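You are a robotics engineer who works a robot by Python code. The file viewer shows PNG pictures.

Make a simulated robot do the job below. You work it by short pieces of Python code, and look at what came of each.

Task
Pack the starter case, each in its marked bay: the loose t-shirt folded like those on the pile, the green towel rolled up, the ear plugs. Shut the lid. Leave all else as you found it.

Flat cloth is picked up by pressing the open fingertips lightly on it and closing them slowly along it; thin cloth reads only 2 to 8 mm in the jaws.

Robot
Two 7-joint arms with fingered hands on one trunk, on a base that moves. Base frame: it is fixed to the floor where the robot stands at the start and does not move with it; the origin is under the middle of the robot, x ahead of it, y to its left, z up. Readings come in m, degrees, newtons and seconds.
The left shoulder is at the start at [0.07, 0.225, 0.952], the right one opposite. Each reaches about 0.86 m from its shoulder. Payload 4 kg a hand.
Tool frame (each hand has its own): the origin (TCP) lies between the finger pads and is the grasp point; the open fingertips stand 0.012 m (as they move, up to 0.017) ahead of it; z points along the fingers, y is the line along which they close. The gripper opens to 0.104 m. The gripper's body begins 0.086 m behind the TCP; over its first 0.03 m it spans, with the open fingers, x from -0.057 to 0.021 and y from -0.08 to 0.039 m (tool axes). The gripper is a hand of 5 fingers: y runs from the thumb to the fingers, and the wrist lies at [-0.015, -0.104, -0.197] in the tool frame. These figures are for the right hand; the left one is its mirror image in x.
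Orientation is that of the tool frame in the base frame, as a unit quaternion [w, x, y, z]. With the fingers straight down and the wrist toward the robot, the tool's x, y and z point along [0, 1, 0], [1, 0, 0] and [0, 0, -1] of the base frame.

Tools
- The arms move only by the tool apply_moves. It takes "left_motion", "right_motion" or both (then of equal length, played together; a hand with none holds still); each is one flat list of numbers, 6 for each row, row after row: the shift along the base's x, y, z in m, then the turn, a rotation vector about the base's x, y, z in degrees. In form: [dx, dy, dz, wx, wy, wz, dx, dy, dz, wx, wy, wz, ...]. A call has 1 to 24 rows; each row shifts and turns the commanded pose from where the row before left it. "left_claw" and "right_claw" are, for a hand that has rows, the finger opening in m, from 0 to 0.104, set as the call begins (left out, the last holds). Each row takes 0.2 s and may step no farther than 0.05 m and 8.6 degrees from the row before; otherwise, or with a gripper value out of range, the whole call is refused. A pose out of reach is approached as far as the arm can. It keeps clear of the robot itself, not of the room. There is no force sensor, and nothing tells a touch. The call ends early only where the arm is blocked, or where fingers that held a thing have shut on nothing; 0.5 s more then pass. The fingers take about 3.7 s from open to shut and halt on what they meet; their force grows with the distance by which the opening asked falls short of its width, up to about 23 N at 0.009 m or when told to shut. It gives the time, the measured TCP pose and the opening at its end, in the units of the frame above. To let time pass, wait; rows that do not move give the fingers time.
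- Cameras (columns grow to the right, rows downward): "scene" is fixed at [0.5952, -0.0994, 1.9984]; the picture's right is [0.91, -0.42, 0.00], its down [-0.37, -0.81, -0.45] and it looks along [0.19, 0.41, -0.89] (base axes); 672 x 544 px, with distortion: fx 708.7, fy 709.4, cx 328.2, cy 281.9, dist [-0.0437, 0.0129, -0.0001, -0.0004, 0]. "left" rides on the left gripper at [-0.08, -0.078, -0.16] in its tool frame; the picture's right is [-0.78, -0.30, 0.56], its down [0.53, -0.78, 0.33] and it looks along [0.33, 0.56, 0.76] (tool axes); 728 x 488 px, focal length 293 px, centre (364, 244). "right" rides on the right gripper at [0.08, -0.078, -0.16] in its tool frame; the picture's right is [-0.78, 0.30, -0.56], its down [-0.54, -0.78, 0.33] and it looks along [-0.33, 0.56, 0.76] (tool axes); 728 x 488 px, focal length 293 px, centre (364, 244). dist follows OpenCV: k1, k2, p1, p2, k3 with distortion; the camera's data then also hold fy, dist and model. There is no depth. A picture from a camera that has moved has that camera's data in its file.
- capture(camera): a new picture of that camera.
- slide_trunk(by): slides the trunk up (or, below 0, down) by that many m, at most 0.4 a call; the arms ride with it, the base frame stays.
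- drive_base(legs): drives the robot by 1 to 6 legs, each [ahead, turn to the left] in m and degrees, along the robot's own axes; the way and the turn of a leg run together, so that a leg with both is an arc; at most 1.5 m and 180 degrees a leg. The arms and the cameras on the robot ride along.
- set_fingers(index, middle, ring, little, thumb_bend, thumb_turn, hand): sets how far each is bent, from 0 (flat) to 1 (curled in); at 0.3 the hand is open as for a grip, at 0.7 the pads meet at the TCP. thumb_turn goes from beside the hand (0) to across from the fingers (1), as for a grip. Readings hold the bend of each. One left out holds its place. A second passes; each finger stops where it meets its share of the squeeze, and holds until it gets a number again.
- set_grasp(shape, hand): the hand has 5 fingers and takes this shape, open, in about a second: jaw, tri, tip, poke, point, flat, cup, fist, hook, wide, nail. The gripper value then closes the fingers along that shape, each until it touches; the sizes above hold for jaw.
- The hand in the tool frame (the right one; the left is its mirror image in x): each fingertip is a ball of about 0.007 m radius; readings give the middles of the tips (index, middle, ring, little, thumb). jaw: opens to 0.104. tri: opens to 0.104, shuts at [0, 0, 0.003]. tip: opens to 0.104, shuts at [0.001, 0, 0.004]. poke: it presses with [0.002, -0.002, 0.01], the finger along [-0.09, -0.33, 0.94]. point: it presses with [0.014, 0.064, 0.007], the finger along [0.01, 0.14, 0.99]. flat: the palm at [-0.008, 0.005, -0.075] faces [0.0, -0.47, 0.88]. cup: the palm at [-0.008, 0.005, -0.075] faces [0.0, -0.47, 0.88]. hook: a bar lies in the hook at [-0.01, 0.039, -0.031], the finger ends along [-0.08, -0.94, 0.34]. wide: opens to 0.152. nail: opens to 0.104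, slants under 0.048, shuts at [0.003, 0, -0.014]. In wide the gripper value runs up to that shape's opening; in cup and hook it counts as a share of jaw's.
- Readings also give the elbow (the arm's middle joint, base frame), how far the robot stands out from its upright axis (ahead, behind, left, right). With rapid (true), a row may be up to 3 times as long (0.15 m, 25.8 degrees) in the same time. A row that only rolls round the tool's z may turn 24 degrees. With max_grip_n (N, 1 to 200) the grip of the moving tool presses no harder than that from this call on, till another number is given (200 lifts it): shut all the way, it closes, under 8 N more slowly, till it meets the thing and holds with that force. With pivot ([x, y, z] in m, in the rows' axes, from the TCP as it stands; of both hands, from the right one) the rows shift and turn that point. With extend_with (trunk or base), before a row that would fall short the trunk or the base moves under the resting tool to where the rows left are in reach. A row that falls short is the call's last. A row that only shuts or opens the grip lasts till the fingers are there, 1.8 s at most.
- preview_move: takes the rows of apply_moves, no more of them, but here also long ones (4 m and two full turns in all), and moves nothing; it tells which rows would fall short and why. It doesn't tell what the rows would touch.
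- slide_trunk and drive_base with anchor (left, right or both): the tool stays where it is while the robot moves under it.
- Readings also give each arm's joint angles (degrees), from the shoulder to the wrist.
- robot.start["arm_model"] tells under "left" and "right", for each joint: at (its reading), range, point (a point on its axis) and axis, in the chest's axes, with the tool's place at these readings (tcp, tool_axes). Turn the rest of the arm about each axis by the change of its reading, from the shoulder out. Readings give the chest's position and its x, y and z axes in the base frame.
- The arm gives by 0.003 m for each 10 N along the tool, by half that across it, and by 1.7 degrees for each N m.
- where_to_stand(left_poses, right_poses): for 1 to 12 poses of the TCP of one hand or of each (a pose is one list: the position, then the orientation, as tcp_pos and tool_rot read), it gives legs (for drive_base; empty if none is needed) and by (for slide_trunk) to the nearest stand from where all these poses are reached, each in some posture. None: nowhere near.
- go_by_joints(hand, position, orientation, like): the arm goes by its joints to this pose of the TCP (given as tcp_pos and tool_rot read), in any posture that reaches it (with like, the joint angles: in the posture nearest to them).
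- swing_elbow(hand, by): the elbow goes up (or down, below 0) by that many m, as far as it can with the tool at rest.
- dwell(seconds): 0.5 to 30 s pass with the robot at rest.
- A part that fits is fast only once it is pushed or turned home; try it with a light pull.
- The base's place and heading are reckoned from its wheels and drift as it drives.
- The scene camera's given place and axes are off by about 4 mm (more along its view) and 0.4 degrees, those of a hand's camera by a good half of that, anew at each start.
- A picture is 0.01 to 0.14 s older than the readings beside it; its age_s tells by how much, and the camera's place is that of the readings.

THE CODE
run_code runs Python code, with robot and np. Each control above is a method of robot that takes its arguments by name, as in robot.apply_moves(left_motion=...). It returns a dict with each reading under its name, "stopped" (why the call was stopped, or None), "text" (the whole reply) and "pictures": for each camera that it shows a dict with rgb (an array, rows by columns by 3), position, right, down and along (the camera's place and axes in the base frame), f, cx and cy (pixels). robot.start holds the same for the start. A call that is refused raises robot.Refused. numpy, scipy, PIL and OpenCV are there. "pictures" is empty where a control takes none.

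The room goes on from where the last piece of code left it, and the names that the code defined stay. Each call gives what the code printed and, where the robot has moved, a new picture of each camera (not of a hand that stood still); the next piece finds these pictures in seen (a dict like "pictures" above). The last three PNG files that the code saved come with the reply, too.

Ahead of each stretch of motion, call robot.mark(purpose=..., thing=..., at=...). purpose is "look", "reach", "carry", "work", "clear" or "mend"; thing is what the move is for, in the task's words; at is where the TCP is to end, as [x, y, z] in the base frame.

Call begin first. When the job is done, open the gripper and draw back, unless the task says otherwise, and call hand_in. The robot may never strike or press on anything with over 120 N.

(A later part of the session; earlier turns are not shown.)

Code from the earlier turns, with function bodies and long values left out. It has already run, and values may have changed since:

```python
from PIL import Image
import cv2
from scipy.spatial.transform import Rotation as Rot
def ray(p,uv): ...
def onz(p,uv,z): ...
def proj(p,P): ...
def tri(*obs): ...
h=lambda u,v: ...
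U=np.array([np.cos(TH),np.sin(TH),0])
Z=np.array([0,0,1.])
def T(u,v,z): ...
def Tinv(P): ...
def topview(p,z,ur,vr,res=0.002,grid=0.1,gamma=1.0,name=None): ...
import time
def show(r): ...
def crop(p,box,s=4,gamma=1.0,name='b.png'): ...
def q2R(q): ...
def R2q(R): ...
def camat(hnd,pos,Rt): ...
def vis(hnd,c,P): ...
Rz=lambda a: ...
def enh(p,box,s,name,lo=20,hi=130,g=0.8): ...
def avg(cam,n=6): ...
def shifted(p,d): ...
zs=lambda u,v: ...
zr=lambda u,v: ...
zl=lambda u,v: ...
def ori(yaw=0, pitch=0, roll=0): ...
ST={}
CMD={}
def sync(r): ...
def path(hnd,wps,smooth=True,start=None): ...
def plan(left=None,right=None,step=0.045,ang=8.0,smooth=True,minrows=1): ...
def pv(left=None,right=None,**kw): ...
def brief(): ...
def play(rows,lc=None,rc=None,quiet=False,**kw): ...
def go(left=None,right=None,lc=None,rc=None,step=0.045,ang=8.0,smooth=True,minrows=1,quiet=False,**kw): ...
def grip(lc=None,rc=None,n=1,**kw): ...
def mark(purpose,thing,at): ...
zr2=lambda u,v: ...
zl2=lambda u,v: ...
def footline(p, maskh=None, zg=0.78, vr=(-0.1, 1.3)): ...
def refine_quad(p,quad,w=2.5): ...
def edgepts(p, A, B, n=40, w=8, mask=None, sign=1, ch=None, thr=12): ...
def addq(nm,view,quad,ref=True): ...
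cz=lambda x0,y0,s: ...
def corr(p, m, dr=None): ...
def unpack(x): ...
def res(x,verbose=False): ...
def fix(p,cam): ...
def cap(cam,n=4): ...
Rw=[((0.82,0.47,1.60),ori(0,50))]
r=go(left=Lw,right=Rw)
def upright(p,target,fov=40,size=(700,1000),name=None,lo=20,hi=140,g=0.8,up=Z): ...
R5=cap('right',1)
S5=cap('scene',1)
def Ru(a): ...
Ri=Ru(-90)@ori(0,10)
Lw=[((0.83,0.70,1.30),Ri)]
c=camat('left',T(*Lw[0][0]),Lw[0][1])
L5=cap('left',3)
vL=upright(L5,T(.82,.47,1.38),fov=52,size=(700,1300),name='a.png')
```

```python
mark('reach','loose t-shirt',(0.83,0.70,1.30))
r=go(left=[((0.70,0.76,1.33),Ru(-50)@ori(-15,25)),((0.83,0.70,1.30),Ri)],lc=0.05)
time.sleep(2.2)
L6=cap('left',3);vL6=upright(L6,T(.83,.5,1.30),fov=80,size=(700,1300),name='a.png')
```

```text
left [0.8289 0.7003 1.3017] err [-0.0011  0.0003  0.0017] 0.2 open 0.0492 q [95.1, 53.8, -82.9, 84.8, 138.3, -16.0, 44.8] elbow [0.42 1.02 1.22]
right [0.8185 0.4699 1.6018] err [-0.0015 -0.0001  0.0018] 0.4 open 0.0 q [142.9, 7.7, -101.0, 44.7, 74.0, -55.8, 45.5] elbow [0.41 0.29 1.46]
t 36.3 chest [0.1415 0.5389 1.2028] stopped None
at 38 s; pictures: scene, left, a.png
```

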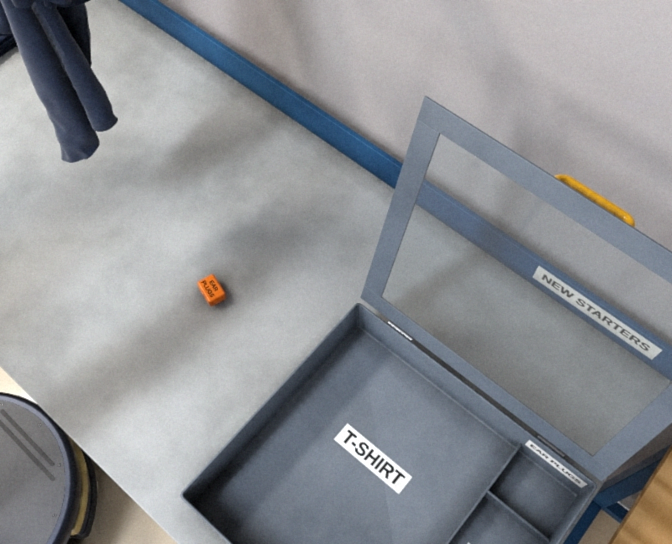

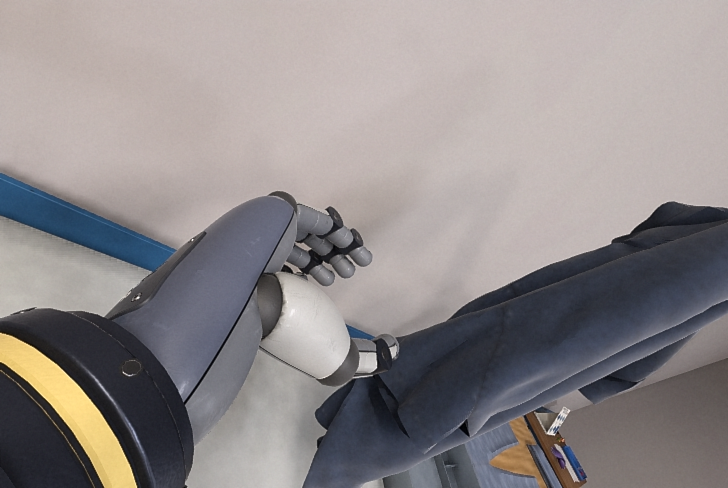

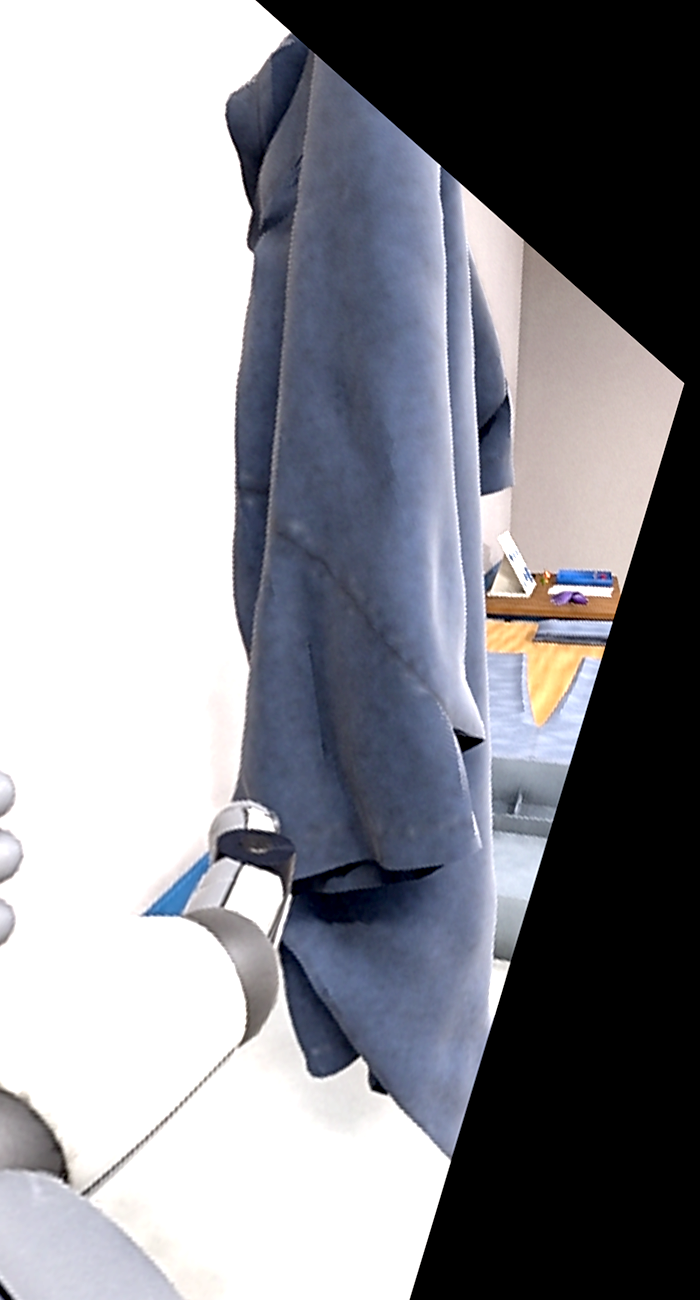

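```python
def epi(pa,uv,pb,ds=np.arange(0.25,0.7,0.05)):
    o,d=ray(pa,uv);return [(round(float(s),2),proj(pb,o+s*d)[0].round(0),Tinv(o+s*d).round(3)) for s in ds]
for nm,a,b in[('armpit fold',(484,740),(335,985)),('cuff corner',(480,846),(262,1102)),('seam on ridge',(277,530),(165,770)),('shoulder',(238,490),(143,715)),('right cuff',(513,486),(541,656))]:
    X,e=tri((vL6,a),(vL,b));print(nm,Tinv(X),e)
for x in epi(vL6,(238,490),vL,np.arange(.3,.46,.02)):print(x)
for x in epi(vL6,(277,530),vL,np.arange(.3,.46,.02)):print(x)
v2=upright(L6,T(.85,.5,1.37),fov=40,size=(700,1000),name='a.png',lo=30,hi=110)
v3=upright(L5,T(.85,.5,1.33),fov=25,size=(700,1000),name='b.png',lo=40,hi=120)
```

```text
armpit fold [0.7617 0.5255 1.2707] [0.0003, 0.0003]
cuff corner [0.7574 0.5607 1.2395] [0.0008, 0.0008]
seam on ridge [0.8451 0.5438 1.3483] [0.0114, 0.0114]
shoulder [0.8631 0.5425 1.3657] [0.01, 0.01]
right cuff [0.7653 0.4172 1.3772] [0.0013, 0.0013]
(0.3, array([ 80., 673.]), array([0.851, 0.574, 1.376]))
(0.32, array([112., 668.]), array([0.86 , 0.556, 1.376]))
(0.34, array([141., 663.]), array([0.868, 0.538, 1.375]))
(0.36, array([168., 659.]), array([0.877, 0.52 , 1.375]))
(0.38, array([194., 655.]), array([0.885, 0.502, 1.375]))
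(0.4, array([218., 651.]), array([0.894, 0.483, 1.374]))
(0.42, array([241., 647.]), array([0.903, 0.465, 1.374]))
(0.44, array([262., 644.]), array([0.911, 0.447, 1.374]))
(0.46, array([282., 641.]), array([0.92 , 0.429, 1.373]))
(0.3, array([112., 716.]), array([0.838, 0.569, 1.361]))
(0.32, array([144., 712.]), array([0.845, 0.55 , 1.36 ]))
(0.34, array([175., 709.]), array([0.853, 0.532, 1.358]))
(0.36, array([203., 705.]), array([0.861, 0.513, 1.357]))
(0.38, array([230., 702.]), array([0.869, 0.495, 1.356]))
(0.4, array([255., 699.]), array([0.876, 0.476, 1.354]))
(0.42, array([279., 696.]), array([0.884, 0.458, 1.353]))
(0.44, array([301., 694.]), array([0.892, 0.44 , 1.352]))
(0.46, array([322., 691.]), array([0.899, 0.421, 1.35 ]))
at 38 s; pictures: a.png, b.png
```

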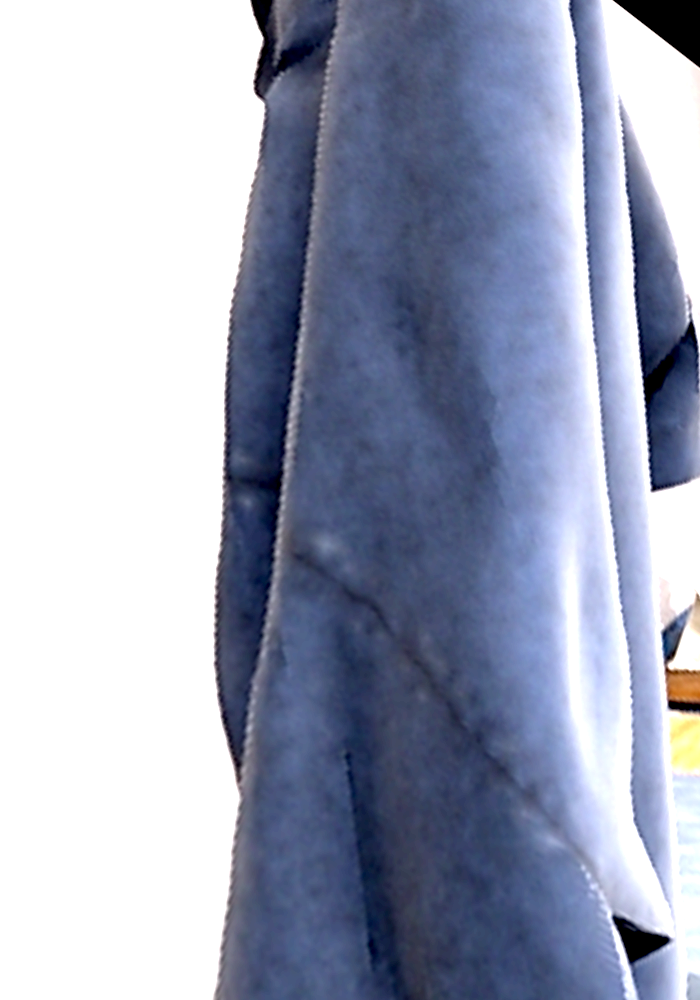

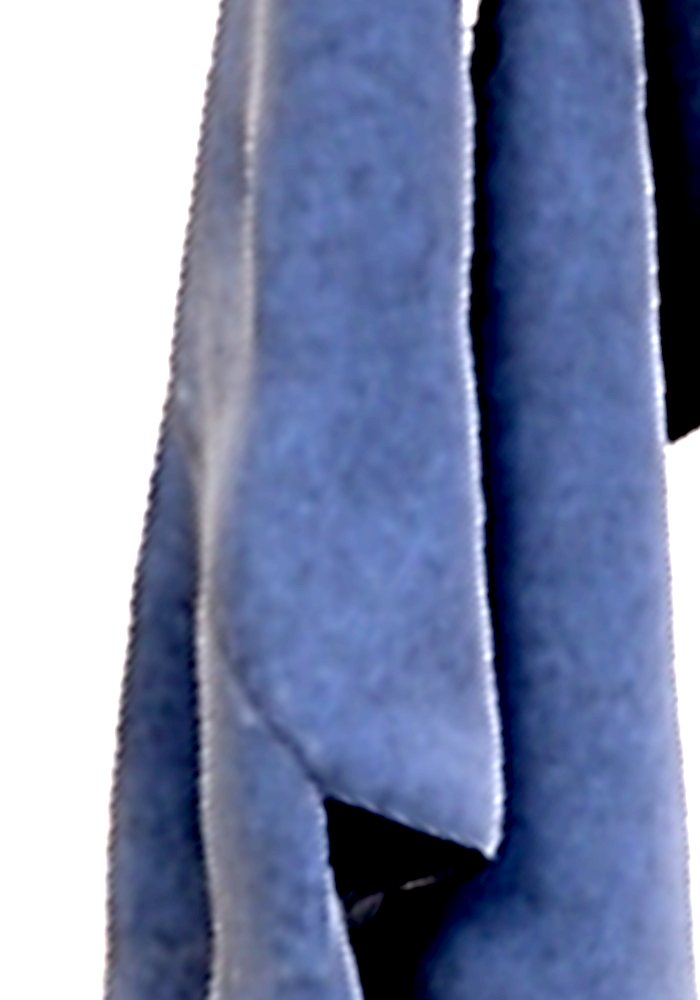

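```python
mark('work','loose t-shirt',(0.80,0.47,1.60))
r=go(right=[((0.80,0.47,1.60),ori(60,50))],left=[((0.81,0.70,1.345),Ri)],ang=6)
time.sleep(2.2)
L7=cap('left',3);v7=upright(L7,T(.81,.5,1.35),fov=60,size=(800,1300),name='a.png',lo=25,hi=120)
```

```text
left [0.8115 0.7004 1.342 ] err [ 0.0015  0.0004 -0.003 ] 0.3 open 0.0492 q [105.6, 55.5, -90.7, 87.2, 138.3, -16.1, 51.1] elbow [0.41 1.02 1.26]
right [0.8031 0.4694 1.6005] err [ 0.0031 -0.0006  0.0005] 10.2 open 0.0 q [132.4, 4.3, -60.3, 6.2, 117.4, -64.4, -35.1] elbow [0.45 0.31 1.43]
t 41.0 chest [0.1423 0.5383 1.202 ] stopped None
at 43 s; pictures: scene, right, left, a.png
```

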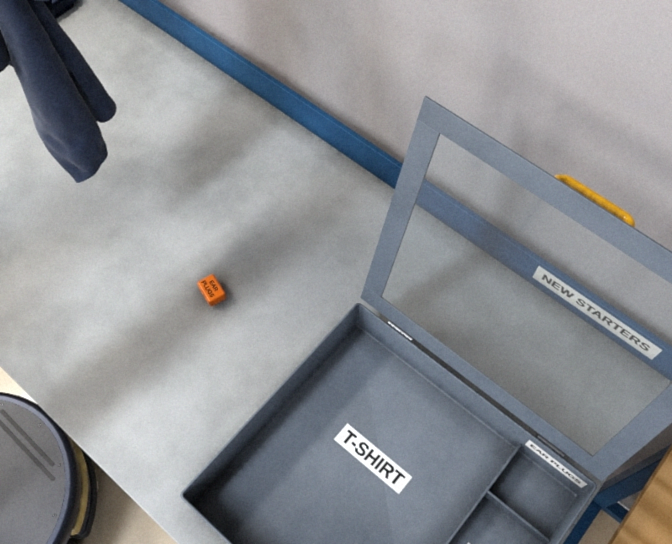

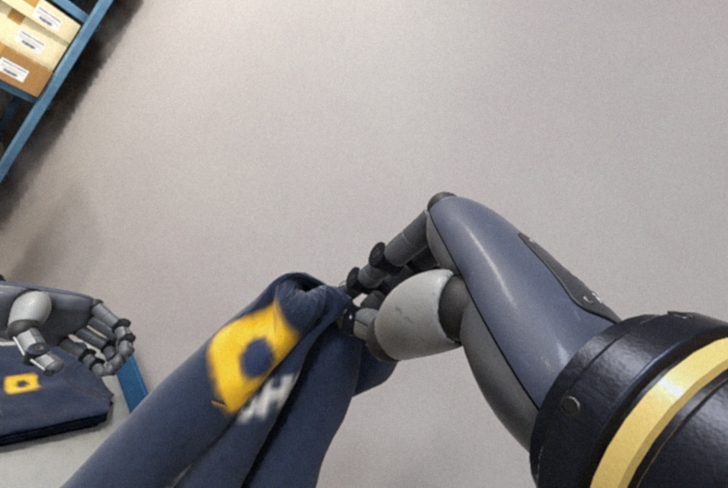

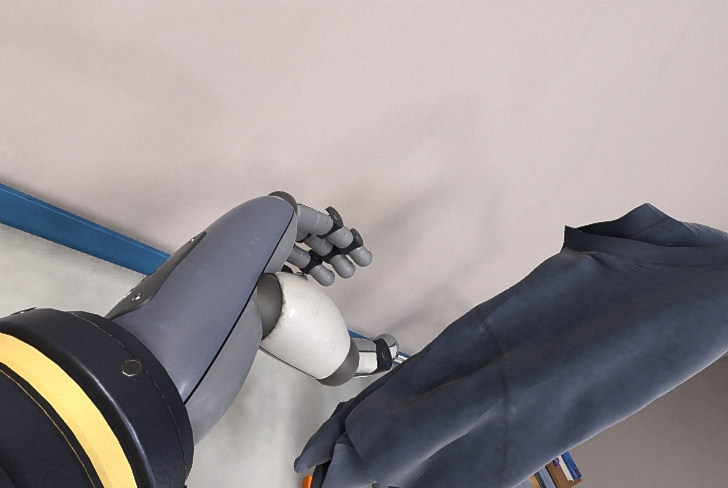

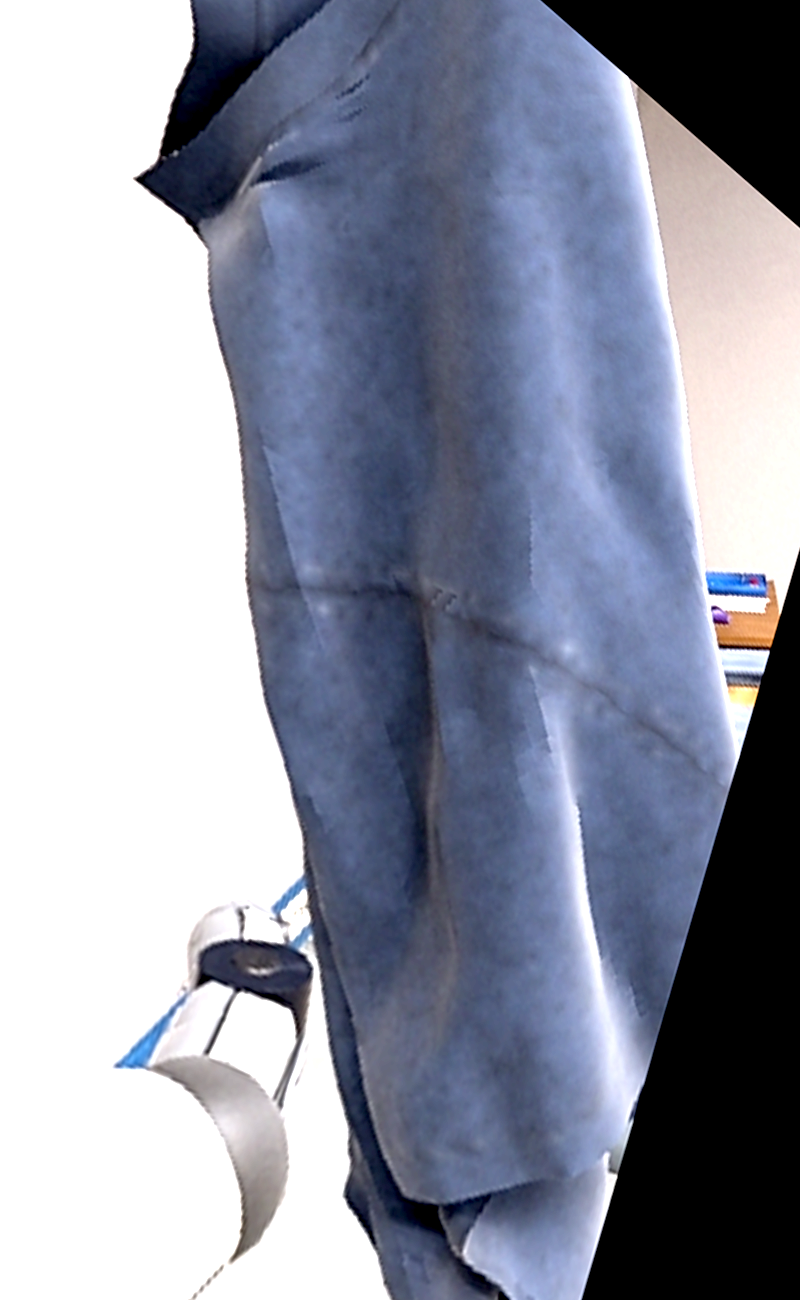

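```python
print(ST['text'][:300])
Rm=q2R(ST['right_tool_rot']);dRv=Rot.from_matrix(Rm@ori(0,50).T).as_rotvec();print(np.degrees(Tinv(dRv)))
def moved(p,yaw,c0,c1):
    q=dict(p);Rr=Rz(yaw);q['position']=c1+Rr@(p['position']-c0)
    for k in('right','down','along'): q[k]=Rr@p[k]
    return q
for yaw in(40,50,60):
    m2=moved(v2,yaw,T(.8185,.47,1.6018),T(.803,.4694,1.6005))
    print(yaw,[ (Tinv(X).round(3),e) for X,e in(tri((m2,(322,545)),(v7,(568,650))),tri((m2,(245,497)),(v7,(325,608))),tri((m2,(226,478)),(v7,(248,583))))])
for x in epi(v7,(248,583),v7,np.arange(.26,.42,.02)):print(x)
R7=cap('right',2);enh(R7,(0,240,420,488),3,'a.png')
```

```text
time: 41.0
left_tcp_pos: [0.4429, 0.9762, 1.342]
left_tool_rot: [0.627, 0.329, 0.626, -0.326]
left_opening: 0.0492
left_shape: jaw
left_bend: [0.51, 0.51, 0.51, 0.5, 0.5, 1.0]
left_fingertips: [[-0.0062, 0.0322, 0.0037], [0.0109, 0.0322, 0.0035], [0.027, 0.0338, 0.0001], [0.0417, 0.0351, -0.0118], [
[ 0.5178 -0.1423 49.7692]
40 [(array([0.747, 0.554, 1.363]), [0.0013, 0.0013]), (array([0.822, 0.537, 1.369]), [0.0002, 0.0002]), (array([0.85 , 0.53 , 1.374]), [0.0001, 0.0001])]
50 [(array([0.75 , 0.538, 1.36 ]), [0.0003, 0.0003]), (array([0.822, 0.536, 1.369]), [0.0001, 0.0001]), (array([0.848, 0.535, 1.375]), [0.0006, 0.0006])]
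60 [(array([0.751, 0.526, 1.359]), [0.0005, 0.0005]), (array([0.822, 0.537, 1.369]), [0.0001, 0.0001]), (array([0.845, 0.541, 1.375]), [0.0011, 0.0011])]
(0.26, array([248., 583.]), array([0.812, 0.611, 1.387]))
(0.28, array([248., 583.]), array([0.82 , 0.593, 1.384]))
(0.3, array([248., 583.]), array([0.829, 0.576, 1.381]))
(0.32, array([248., 583.]), array([0.837, 0.558, 1.379]))
(0.34, array([248., 583.]), array([0.845, 0.54 , 1.376]))
(0.36, array([248., 583.]), array([0.854, 0.522, 1.373]))
(0.38, array([248., 583.]), array([0.862, 0.504, 1.37 ]))
(0.4, array([248., 583.]), array([0.87 , 0.486, 1.368]))
at 43 s; pictures: a.png
```

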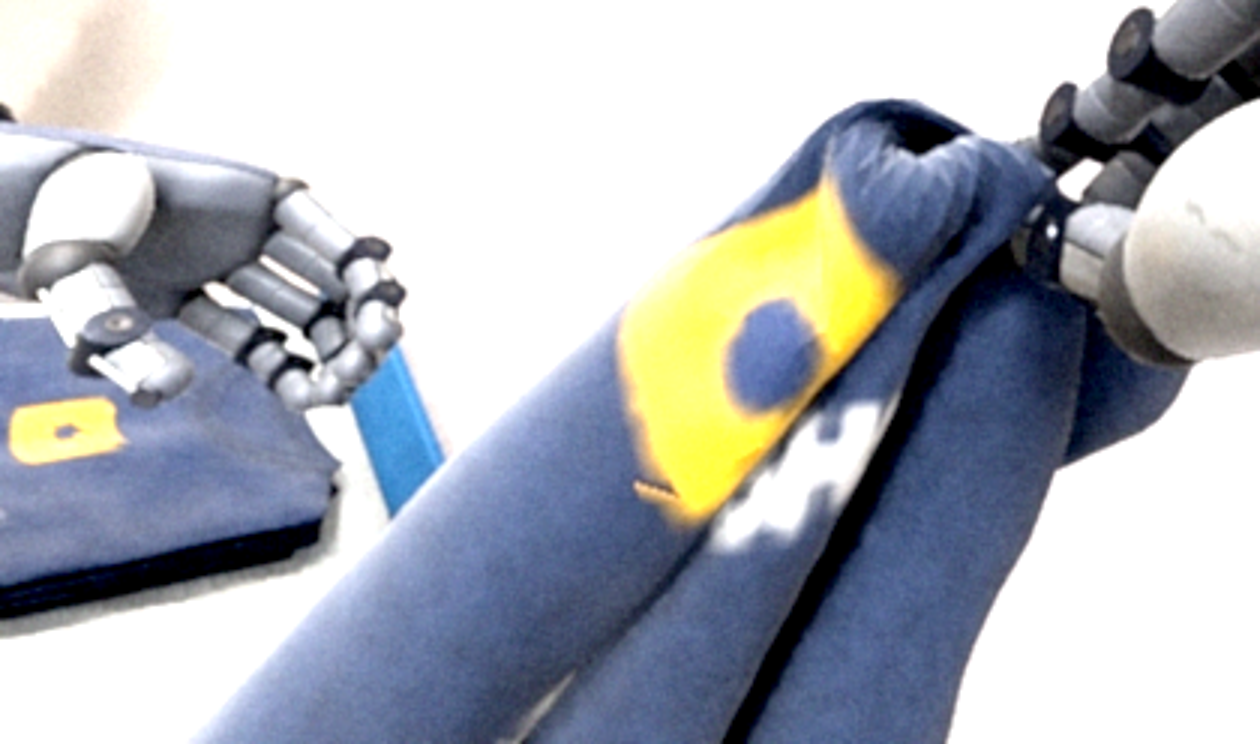

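```python
CMD['right']=(np.array(ST['right_tcp_pos']),q2R(ST['right_tool_rot']))
Rg=Ru(-90)@ori(0,-20)
pv(left=[((0.855,0.60,1.378),Rg),((0.833,0.514,1.378),Rg)])
mark('reach','loose t-shirt',(0.833,0.514,1.378))
r=go(left=[((0.855,0.60,1.378),Rg)])
L8=cap('left',2);v8=upright(L8,T(.84,.53,1.36),fov=70,size=(800,1100),name='a.png',lo=25,hi=120)
print(proj(v8,[T(.847,.535,1.375),T(.822,.537,1.369)]))
```

```text
rows 6 every row is in reach
left fingertips at the last pose, as now bent (base frame): [[0.574, 0.815, 1.381], [0.574, 0.815, 1.364], [0.575, 0.819, 1.348], [0.576, 0.831, 1.333], [0.509, 0.811, 1.375]]
left [0.8569 0.5997 1.3745] err [ 0.0019 -0.0003 -0.0035] 0.4 open 0.0492 q [98.2, 14.9, -56.9, 23.5, 141.5, -68.7, 22.5] elbow [0.53 0.83 1.26]
right [0.8029 0.4701 1.6005] err [-0.0002  0.0006  0.    ] 0.0 open 0.0 q [132.4, 4.5, -60.4, 6.5, 117.4, -64.3, -34.9] elbow [0.45 0.3  1.43]
t 45.3 chest [0.1422 0.5388 1.2014] stopped None
[[378.2462 512.294 ]
 [455.1324 532.1103]]
at 46 s; pictures: scene, left, a.png
```

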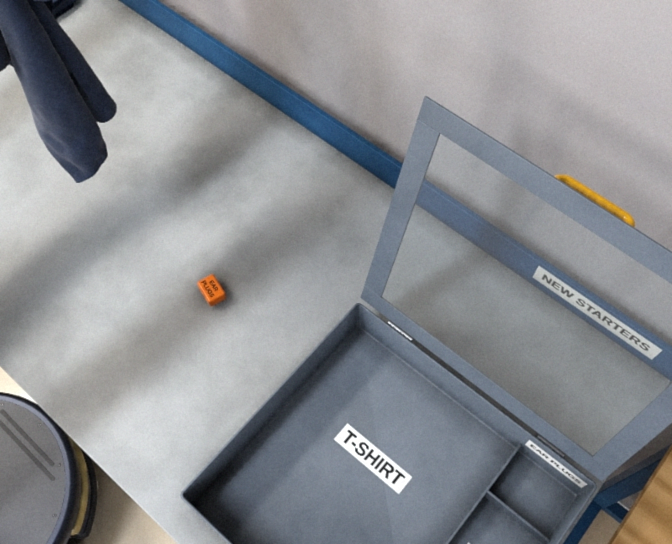

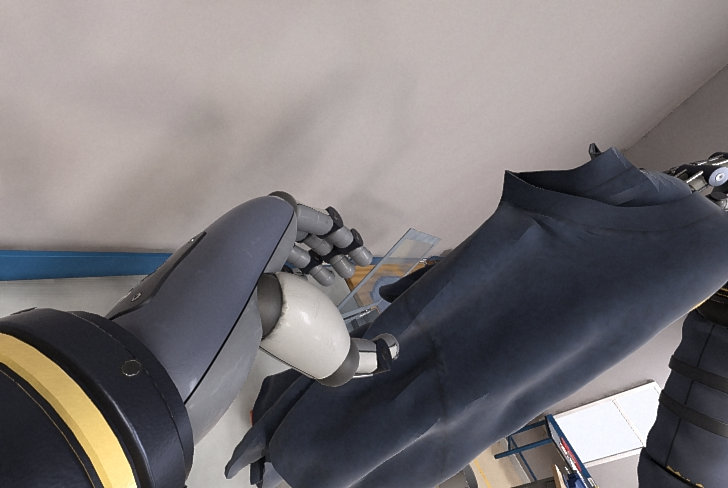

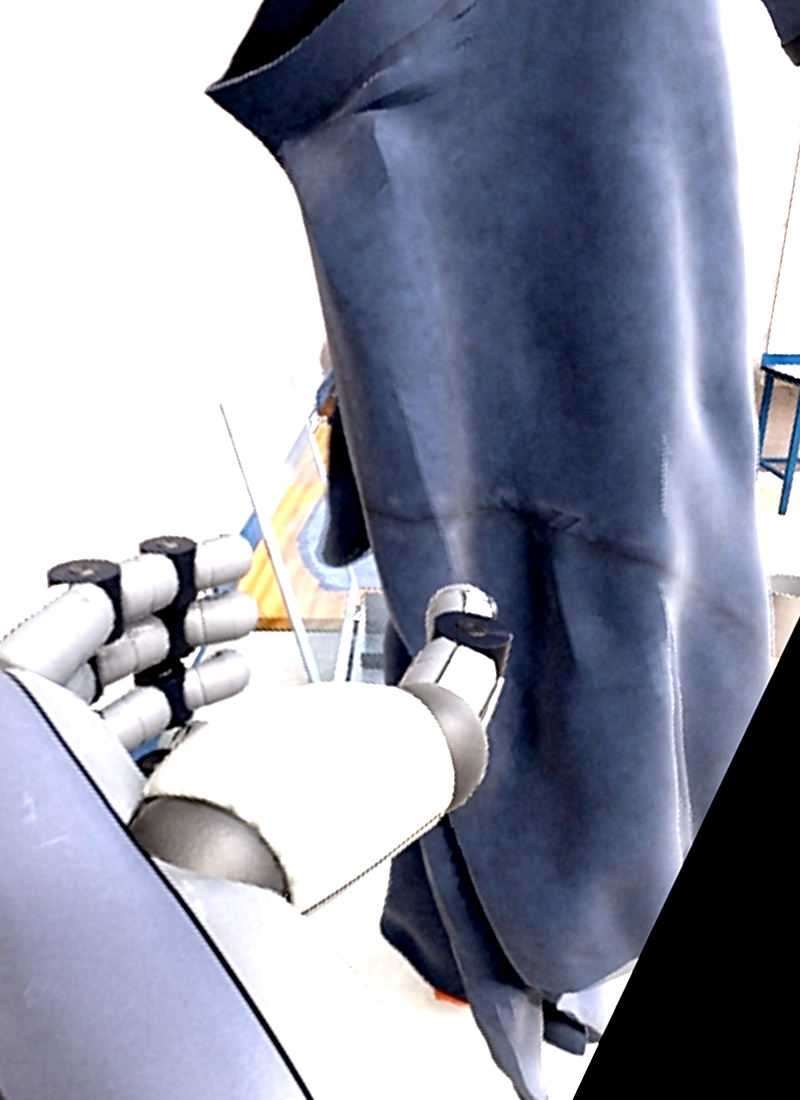

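```python
for a,b in[((368,512),(248,583)),((207,92),(137,180)),((505,500),(400,580))]:
    X,e=tri((v8,a),(v7,b));print(Tinv(X),e)
r=go(left=[((0.836,0.512,1.378),Rg)],step=0.025)
r=grip(lc=0.0,n=2);print(r['left_fingertips'])
```

```text
[0.8504 0.5293 1.3738] [0.0006, 0.0006]
[0.9011 0.4963 1.5008] [0.0001, 0.0001]
[0.804  0.5203 1.3754] [0.0006, 0.0006]
left [0.8369 0.5116 1.3756] err [ 0.0009 -0.0004 -0.0024] 0.4 open 0.0492 q [94.5, 14.0, -57.3, 40.6, 136.6, -54.2, 31.2] elbow [0.53 0.83 1.24]
right [0.8028 0.4699 1.6005] err [-0.0002  0.0004  0.    ] 0.0 open 0.0 q [132.4, 4.5, -60.4, 6.5, 117.4, -64.3, -34.9] elbow [0.45 0.3  1.43]
t 49.1 chest [0.1422 0.5386 1.2014] stopped None
left [0.8372 0.5117 1.3751] err [ 0.0012 -0.0003 -0.0029] 0.4 open 0.0 q [94.5, 14.0, -57.3, 40.6, 136.7, -54.3, 31.1] elbow [0.53 0.83 1.24]
right [0.803  0.4698 1.6004] err [-0.0001  0.0004 -0.0001] 0.0 open 0.0 q [132.3, 4.5, -60.4, 6.6, 117.4, -64.3, -34.9] elbow [0.45 0.3  1.43]
t 52.2 chest [0.1422 0.5386 1.2014] stopped None
[[-0.0072, 0.0043, 0.0047], [0.0134, -0.0005, 0.0029], [0.0262, -0.0006, 0.0013], [0.0431, 0.0008, -0.0125], [0.0008, -0.0088, 0.0029]]
at 52 s; pictures: scene, left
```

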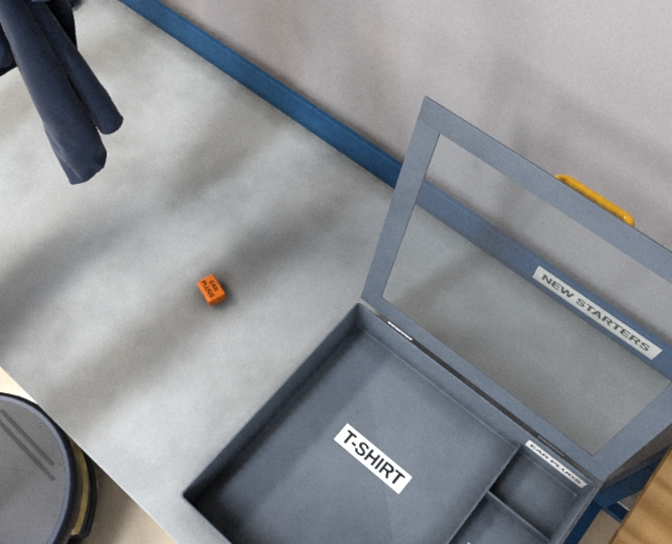

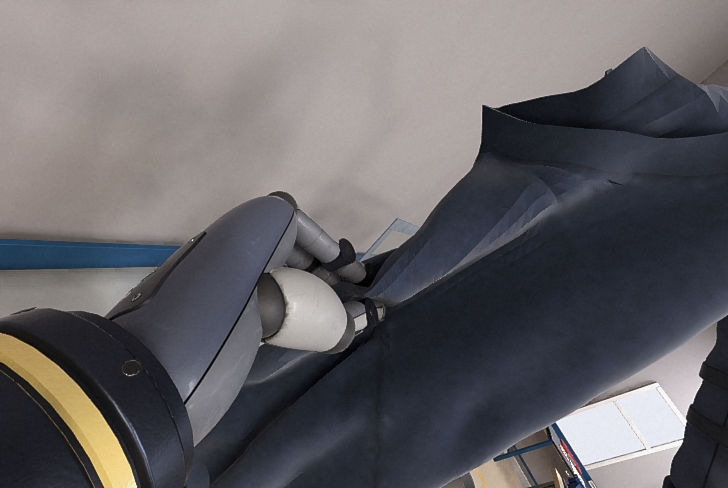

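```python
Lw=[((0.82,0.63,1.46),Ru(-50)@ori(0,10)),((0.78,0.61,1.62),ori(-10,45))]
Rw=[((0.80,0.44,1.56),ori(25,45)),((0.80,0.45,1.47),Ru(20)@ori(10,35))]
pv(left=Lw,right=Rw)
mark('work','loose t-shirt',(0.78,0.61,1.62))
r=go(left=Lw,right=Rw,step=0.035,ang=7);print(r['left_fingertips'])
```

```text
rows 14 every row is in reach
left fingertips at the last pose, as now bent (base frame): [[0.461, 0.876, 1.617], [0.453, 0.894, 1.614], [0.447, 0.907, 1.616], [0.434, 0.92, 1.627], [0.45, 0.88, 1.609]]
right fingertips at the last pose, as now bent (base frame): [[0.536, 0.753, 1.471], [0.548, 0.737, 1.464], [0.552, 0.724, 1.46], [0.557, 0.705, 1.466], [0.528, 0.743, 1.46]]
left [0.7808 0.6087 1.6174] err [ 0.0008 -0.0013 -0.0026] 0.4 open 0.0 q [143.4, 11.0, -90.6, 42.8, 83.4, -60.5, 30.1] elbow [0.41 0.81 1.46]
right [0.7995 0.4506 1.4701] err [-0.0005  0.0006  0.0001] 0.3 open 0.0 q [133.2, 30.4, -93.0, 76.1, 77.1, -53.6, 62.2] elbow [0.43 0.16 1.4 ]
t 57.9 chest [0.1423 0.5387 1.2012] stopped None
[[-0.0067, 0.0043, 0.005], [0.0134, -0.0005, 0.0029], [0.0262, -0.0006, 0.0013], [0.0431, 0.0008, -0.0125], [-0.001, -0.008, 0.0029]]
at 58 s; pictures: scene, right, left
```

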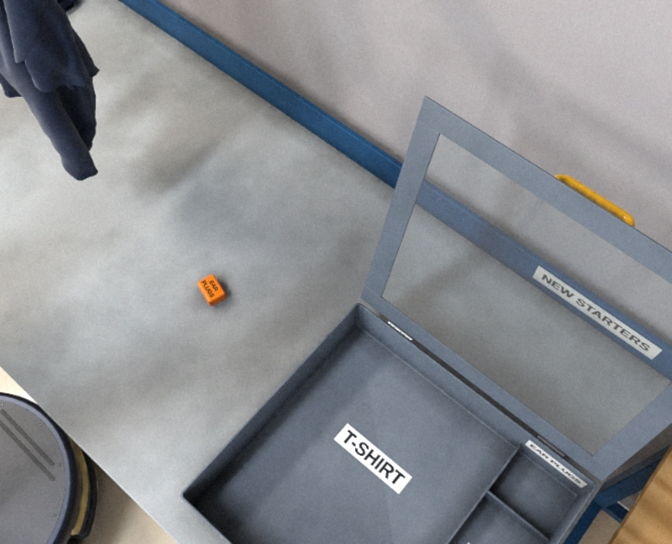

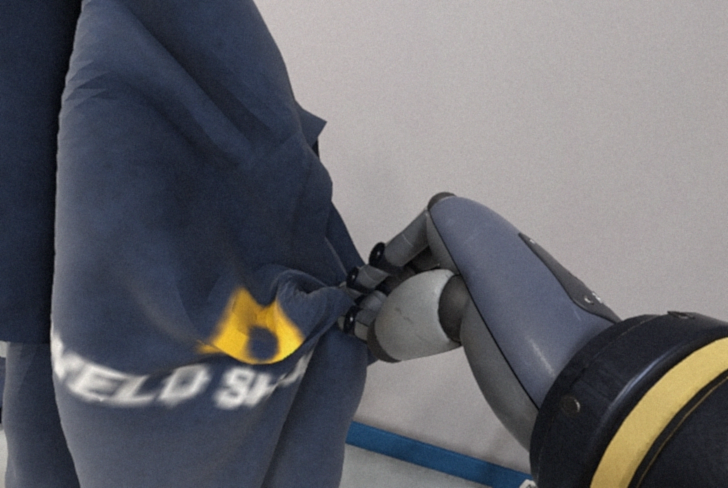

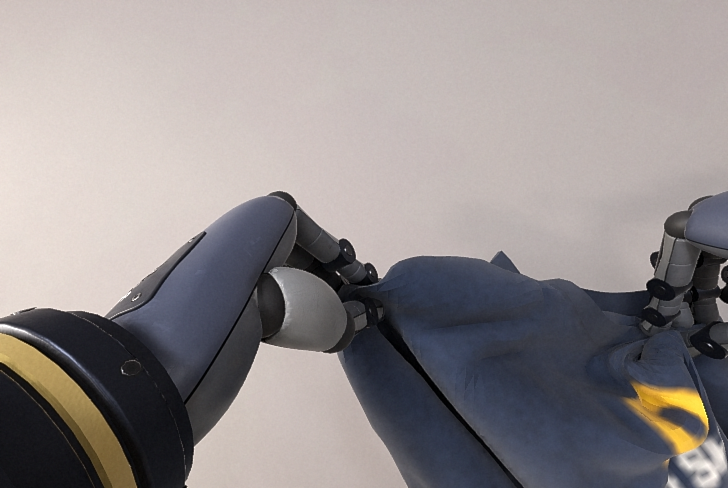

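```python
mark('reach','loose t-shirt',(0.77,0.34,1.24))
r=grip(rc=0.05,n=1,quiet=True)
Rw=[((0.76,0.38,1.44),Ru(40)@ori(5,28)),((0.76,0.34,1.24),Ru(90)@ori(0,15))]
r=go(right=Rw)
time.sleep(2.2)
R9=cap('right',3);v9=upright(R9,T(.78,.58,1.25),fov=80,size=(800,1300),name='a.png',lo=20,hi=120)
```

```text
left [0.7804 0.6086 1.6175] err [ 0.0004 -0.0014 -0.0025] 0.4 open 0.0 q [143.4, 11.2, -90.6, 43.3, 83.3, -60.4, 30.4] elbow [0.41 0.81 1.46]
right [0.7594 0.3406 1.2399] err [-0.0006  0.0006 -0.0001] 0.1 open 0.0499 q [86.9, 69.2, -82.2, 105.5, 112.5, -5.3, 67.8] elbow [0.35 0.01 1.2 ]
t 62.8 chest [0.142  0.5387 1.2022] stopped None
at 66 s; pictures: scene, right, a.png
```

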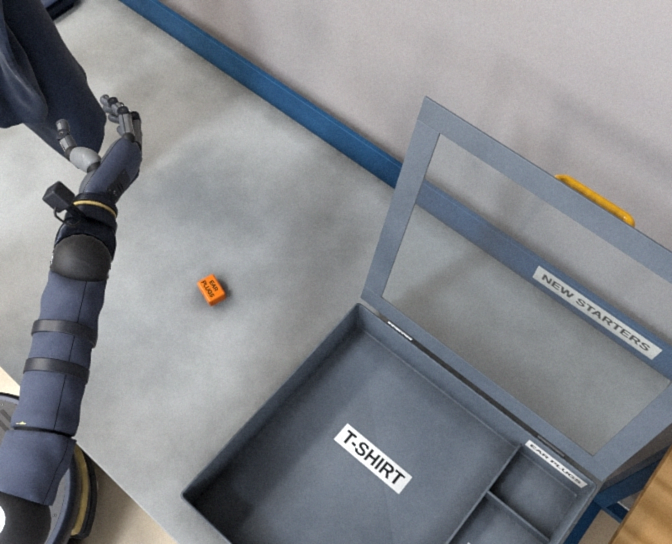

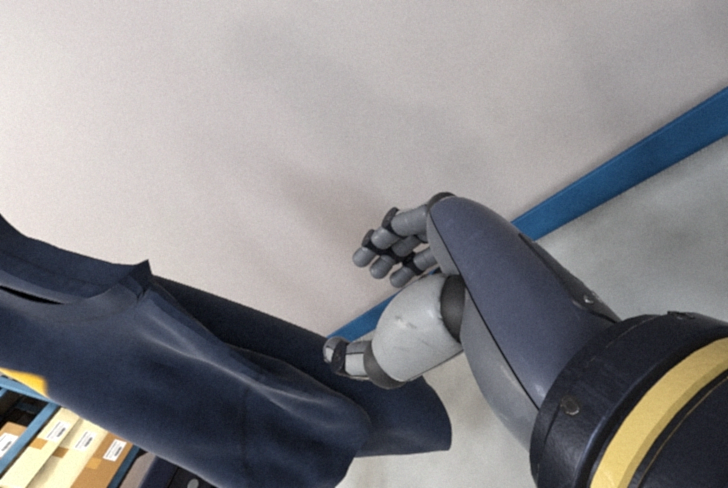

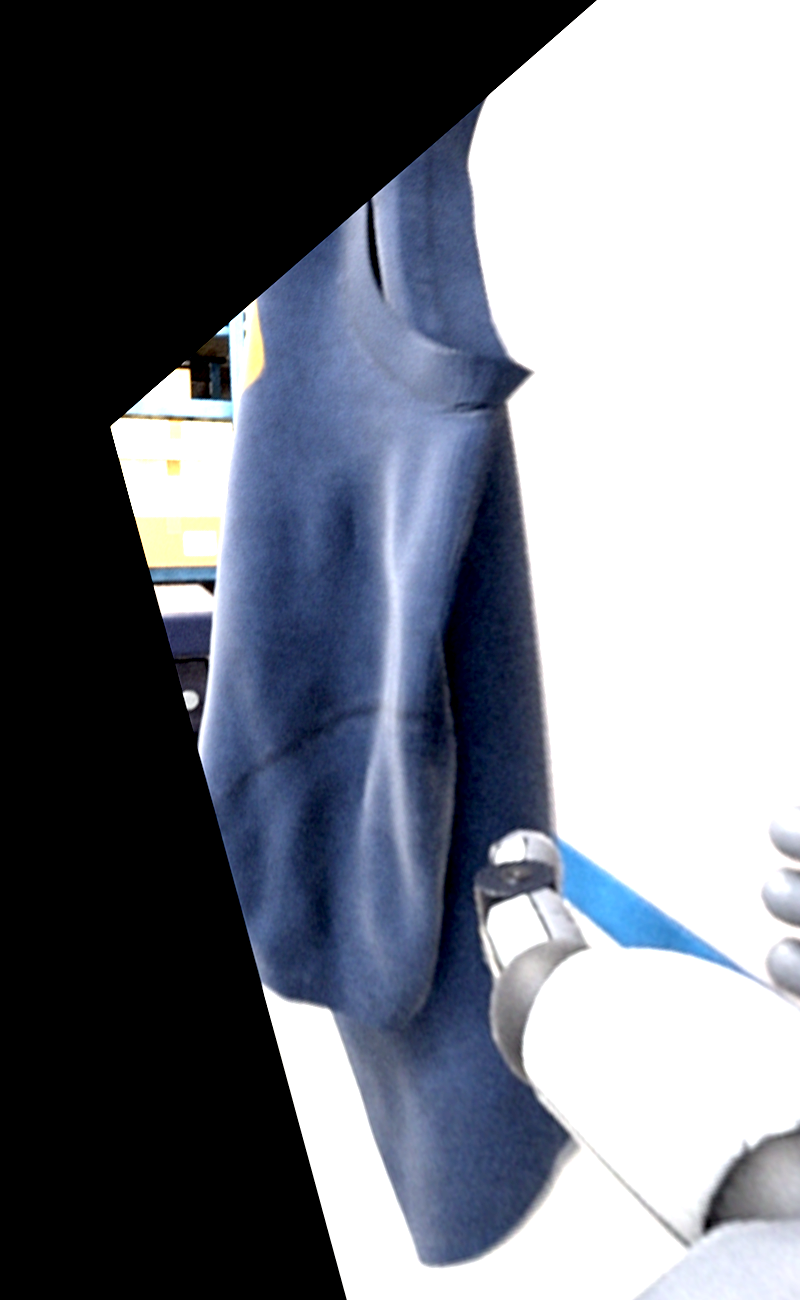

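```python
for x in epi(v9,(443,718),v9,np.arange(.28,.46,.03)):print(x)
L9=cap('left',2);enh(L9,(330,230,728,488),3,'b.png')
Rg=Ru(90)@ori(0,0)
r=go(right=[((0.775,0.44,1.225),Rg)])
R10=cap('right',3);v10=upright(R10,T(.78,.56,1.25),fov=70,size=(800,1100),name='a.png',lo=20,hi=120)
```

```text
(0.28, array([443., 718.]), array([0.751, 0.455, 1.248]))
(0.31, array([443., 718.]), array([0.762, 0.481, 1.24 ]))
(0.34, array([443., 718.]), array([0.774, 0.508, 1.232]))
(0.37, array([443., 718.]), array([0.785, 0.534, 1.224]))
(0.4, array([443., 718.]), array([0.797, 0.561, 1.217]))
(0.43, array([443., 718.]), array([0.808, 0.588, 1.209]))
left [0.7808 0.608  1.6173] err [ 0.0008 -0.002  -0.0027] 0.2 open 0.0 q [143.4, 11.2, -90.6, 43.3, 83.3, -60.4, 30.4] elbow [0.41 0.81 1.46]
right [0.7743 0.4409 1.2248] err [-0.0007  0.0009 -0.0002] 0.4 open 0.0499 q [70.0, 50.4, -60.3, 94.4, 123.7, -20.2, 46.1] elbow [0.42 0.07 1.14]
t 68.7 chest [0.1422 0.5383 1.2022] stopped None
at 70 s; pictures: scene, right, b.png, a.png
```

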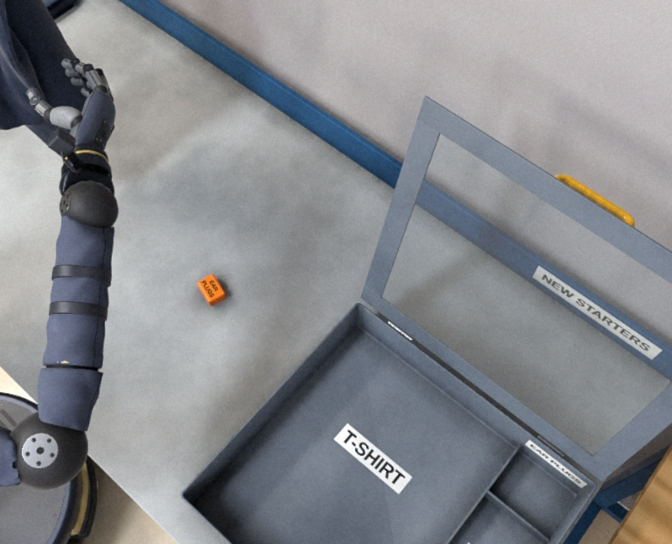

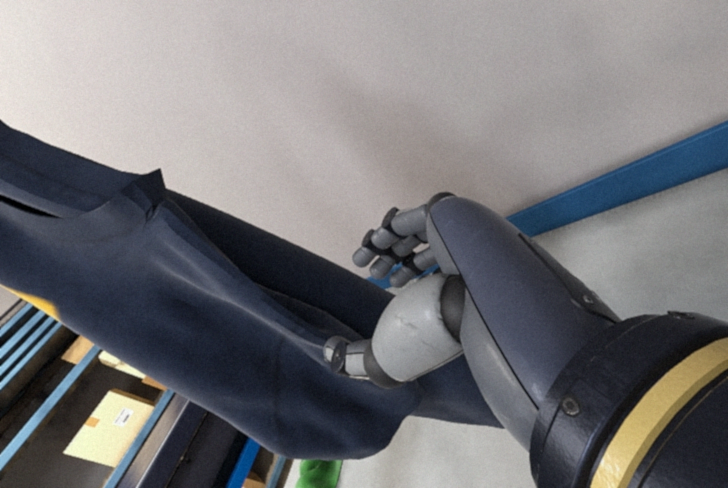

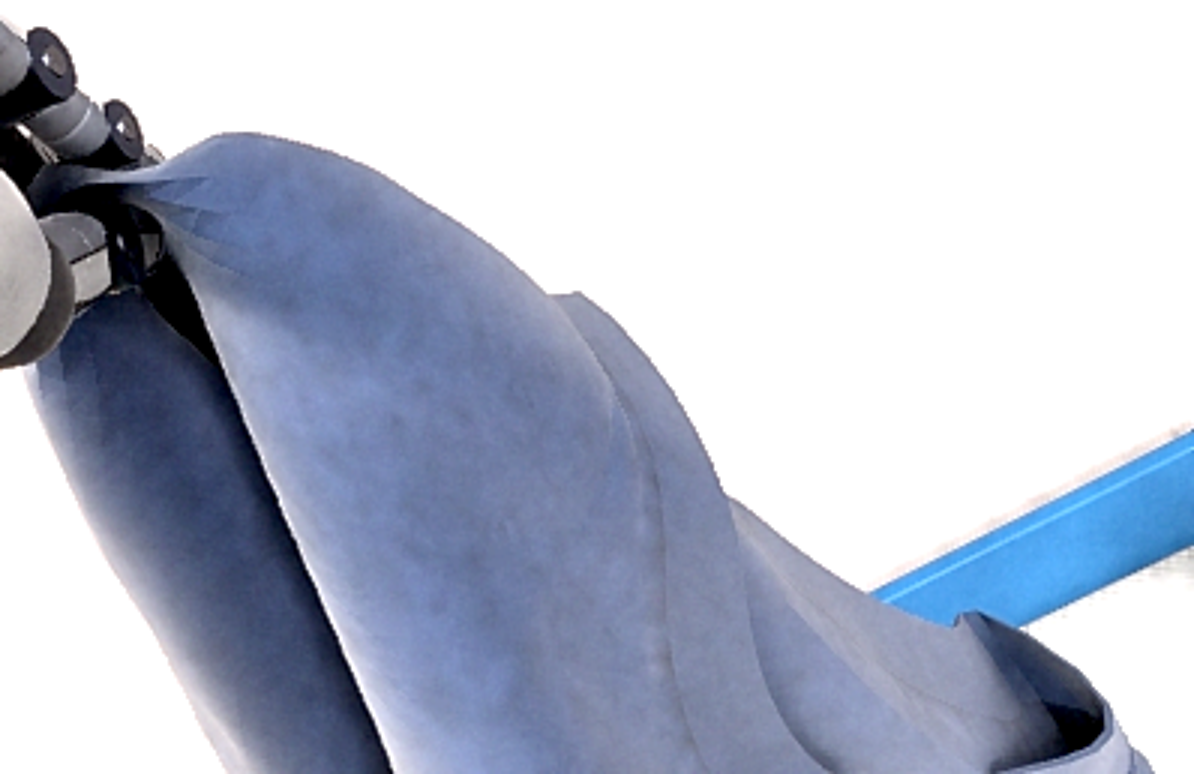

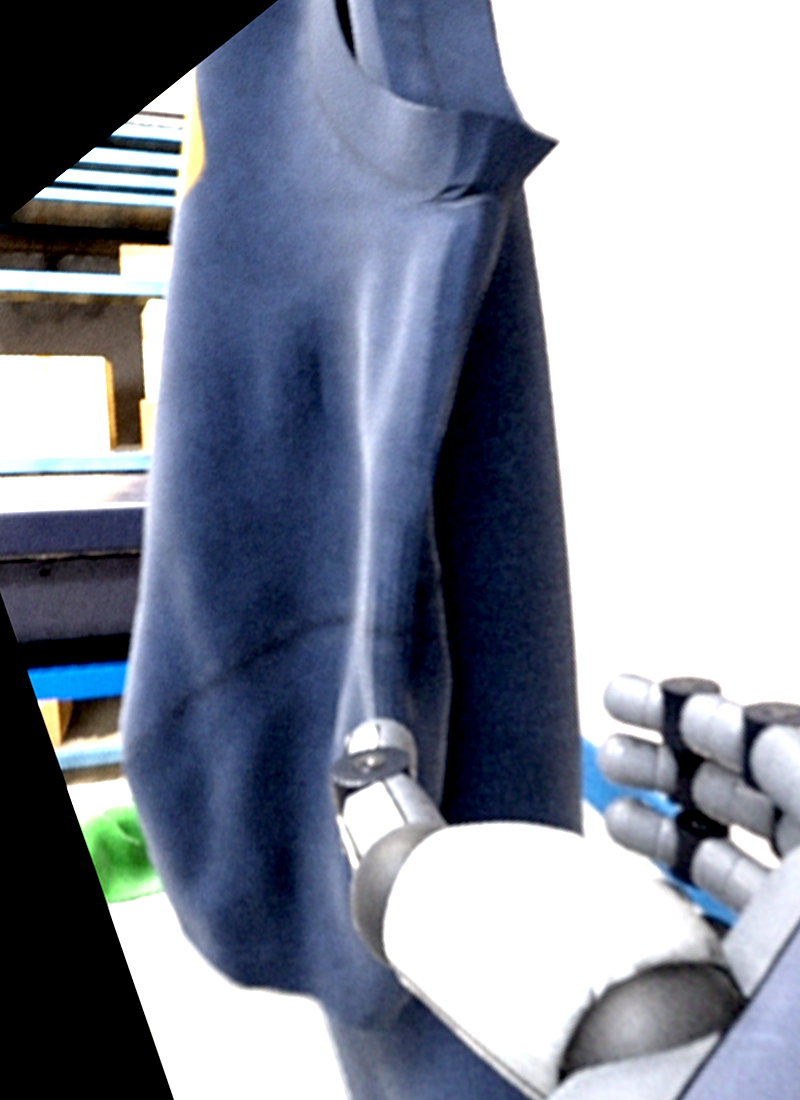

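```python
print(Tinv(v9['position']),Tinv(v10['position']))
for nm,a,b in[('neck pt',(532,372),(558,143)),('dash',(466,407),(455,193)),('seam ridge',(388,711),(360,624)),('seam edge',(443,718),(425,637)),('seam dot',(318,733),(280,645)),('cuff',(332,1008),(316,996))]:
    X,e=tri((v9,a),(v10,b));print(nm,Tinv(X),e)
print(proj(L9,[tri((v9,(532,372)),(v10,(558,143)))[0]]), (330+965/3,230+612/3))
X,e=tri((v9,(532,372)),(v10,(558,143)),(L9,(330+965/3,230+612/3)));print(Tinv(X),e)
R10=cap('right',8);v11=upright(R10,T(.785,.54,1.24),fov=30,size=(900,900),name='a.png',lo=15,hi=90)
```

```text
[0.6446 0.206  1.3206] [0.6981 0.2805 1.3048]
neck pt [0.8092 0.5004 1.3775] [0.0004, 0.0004]
dash [0.7779 0.4979 1.3617] [0.0003, 0.0003]
seam ridge [0.7591 0.5386 1.2289] [0.0003, 0.0003]
seam edge [0.7698 0.4983 1.235 ] [0.0001, 0.0001]
seam dot [0.7378 0.5901 1.2069] [0.0003, 0.0003]
cuff [0.7483 0.6004 1.0354] [0.0033, 0.0033]
[[649.0973 432.5184]] (651.6666666666667, 434.0)
[0.8084 0.4995 1.3771] [0.0002, 0.0007, 0.0006]
at 71 s; pictures: a.png
```

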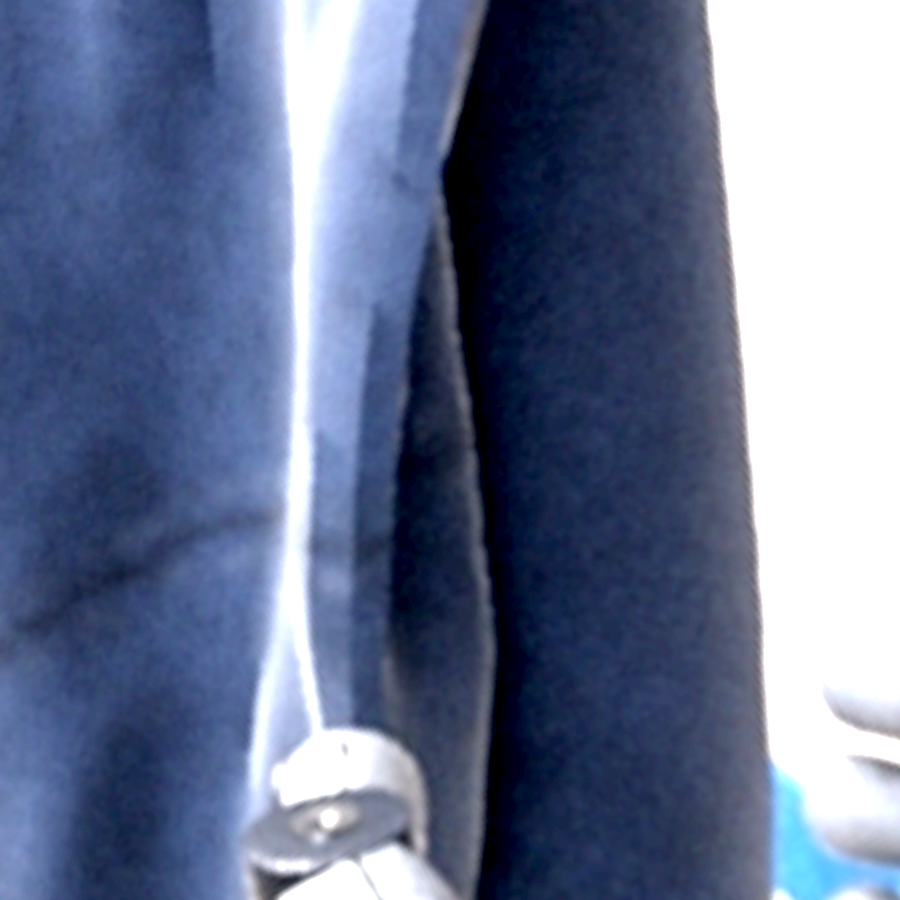

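```python
mark('reach','loose t-shirt',(0.768,0.532,1.236))
r=go(right=[((0.768,0.532,1.236),Rg)],step=0.025,quiet=True)
Rq=cap('right',2);enh(Rq,(150,170,500,488),3,'a.png',lo=15,hi=110)
r=grip(rc=0.0,n=2);print(r['right_fingertips'])
```

```text
left [0.7808 0.6084 1.6173] err [ 0.0008 -0.0016 -0.0027] 0.2 open 0.0 q [143.4, 11.4, -90.7, 43.7, 83.2, -60.4, 30.7] elbow [0.41 0.81 1.47]
right [0.7679 0.5324 1.2361] err [-0.0001  0.0004  0.0001] 0.3 open 0.0 q [93.7, 43.8, -92.0, 97.2, 118.7, 0.1, 63.8] elbow [0.46 0.1  1.22]
t 76.5 chest [0.1422 0.5385 1.2031] stopped None
[[0.0085, 0.0087, 0.0061], [-0.0093, 0.0021, 0.0039], [-0.0273, -0.0001, -0.0005], [-0.0427, 0.0017, -0.0126], [0.0019, -0.0032, 0.004]]
at 77 s; pictures: scene, right, a.png
```

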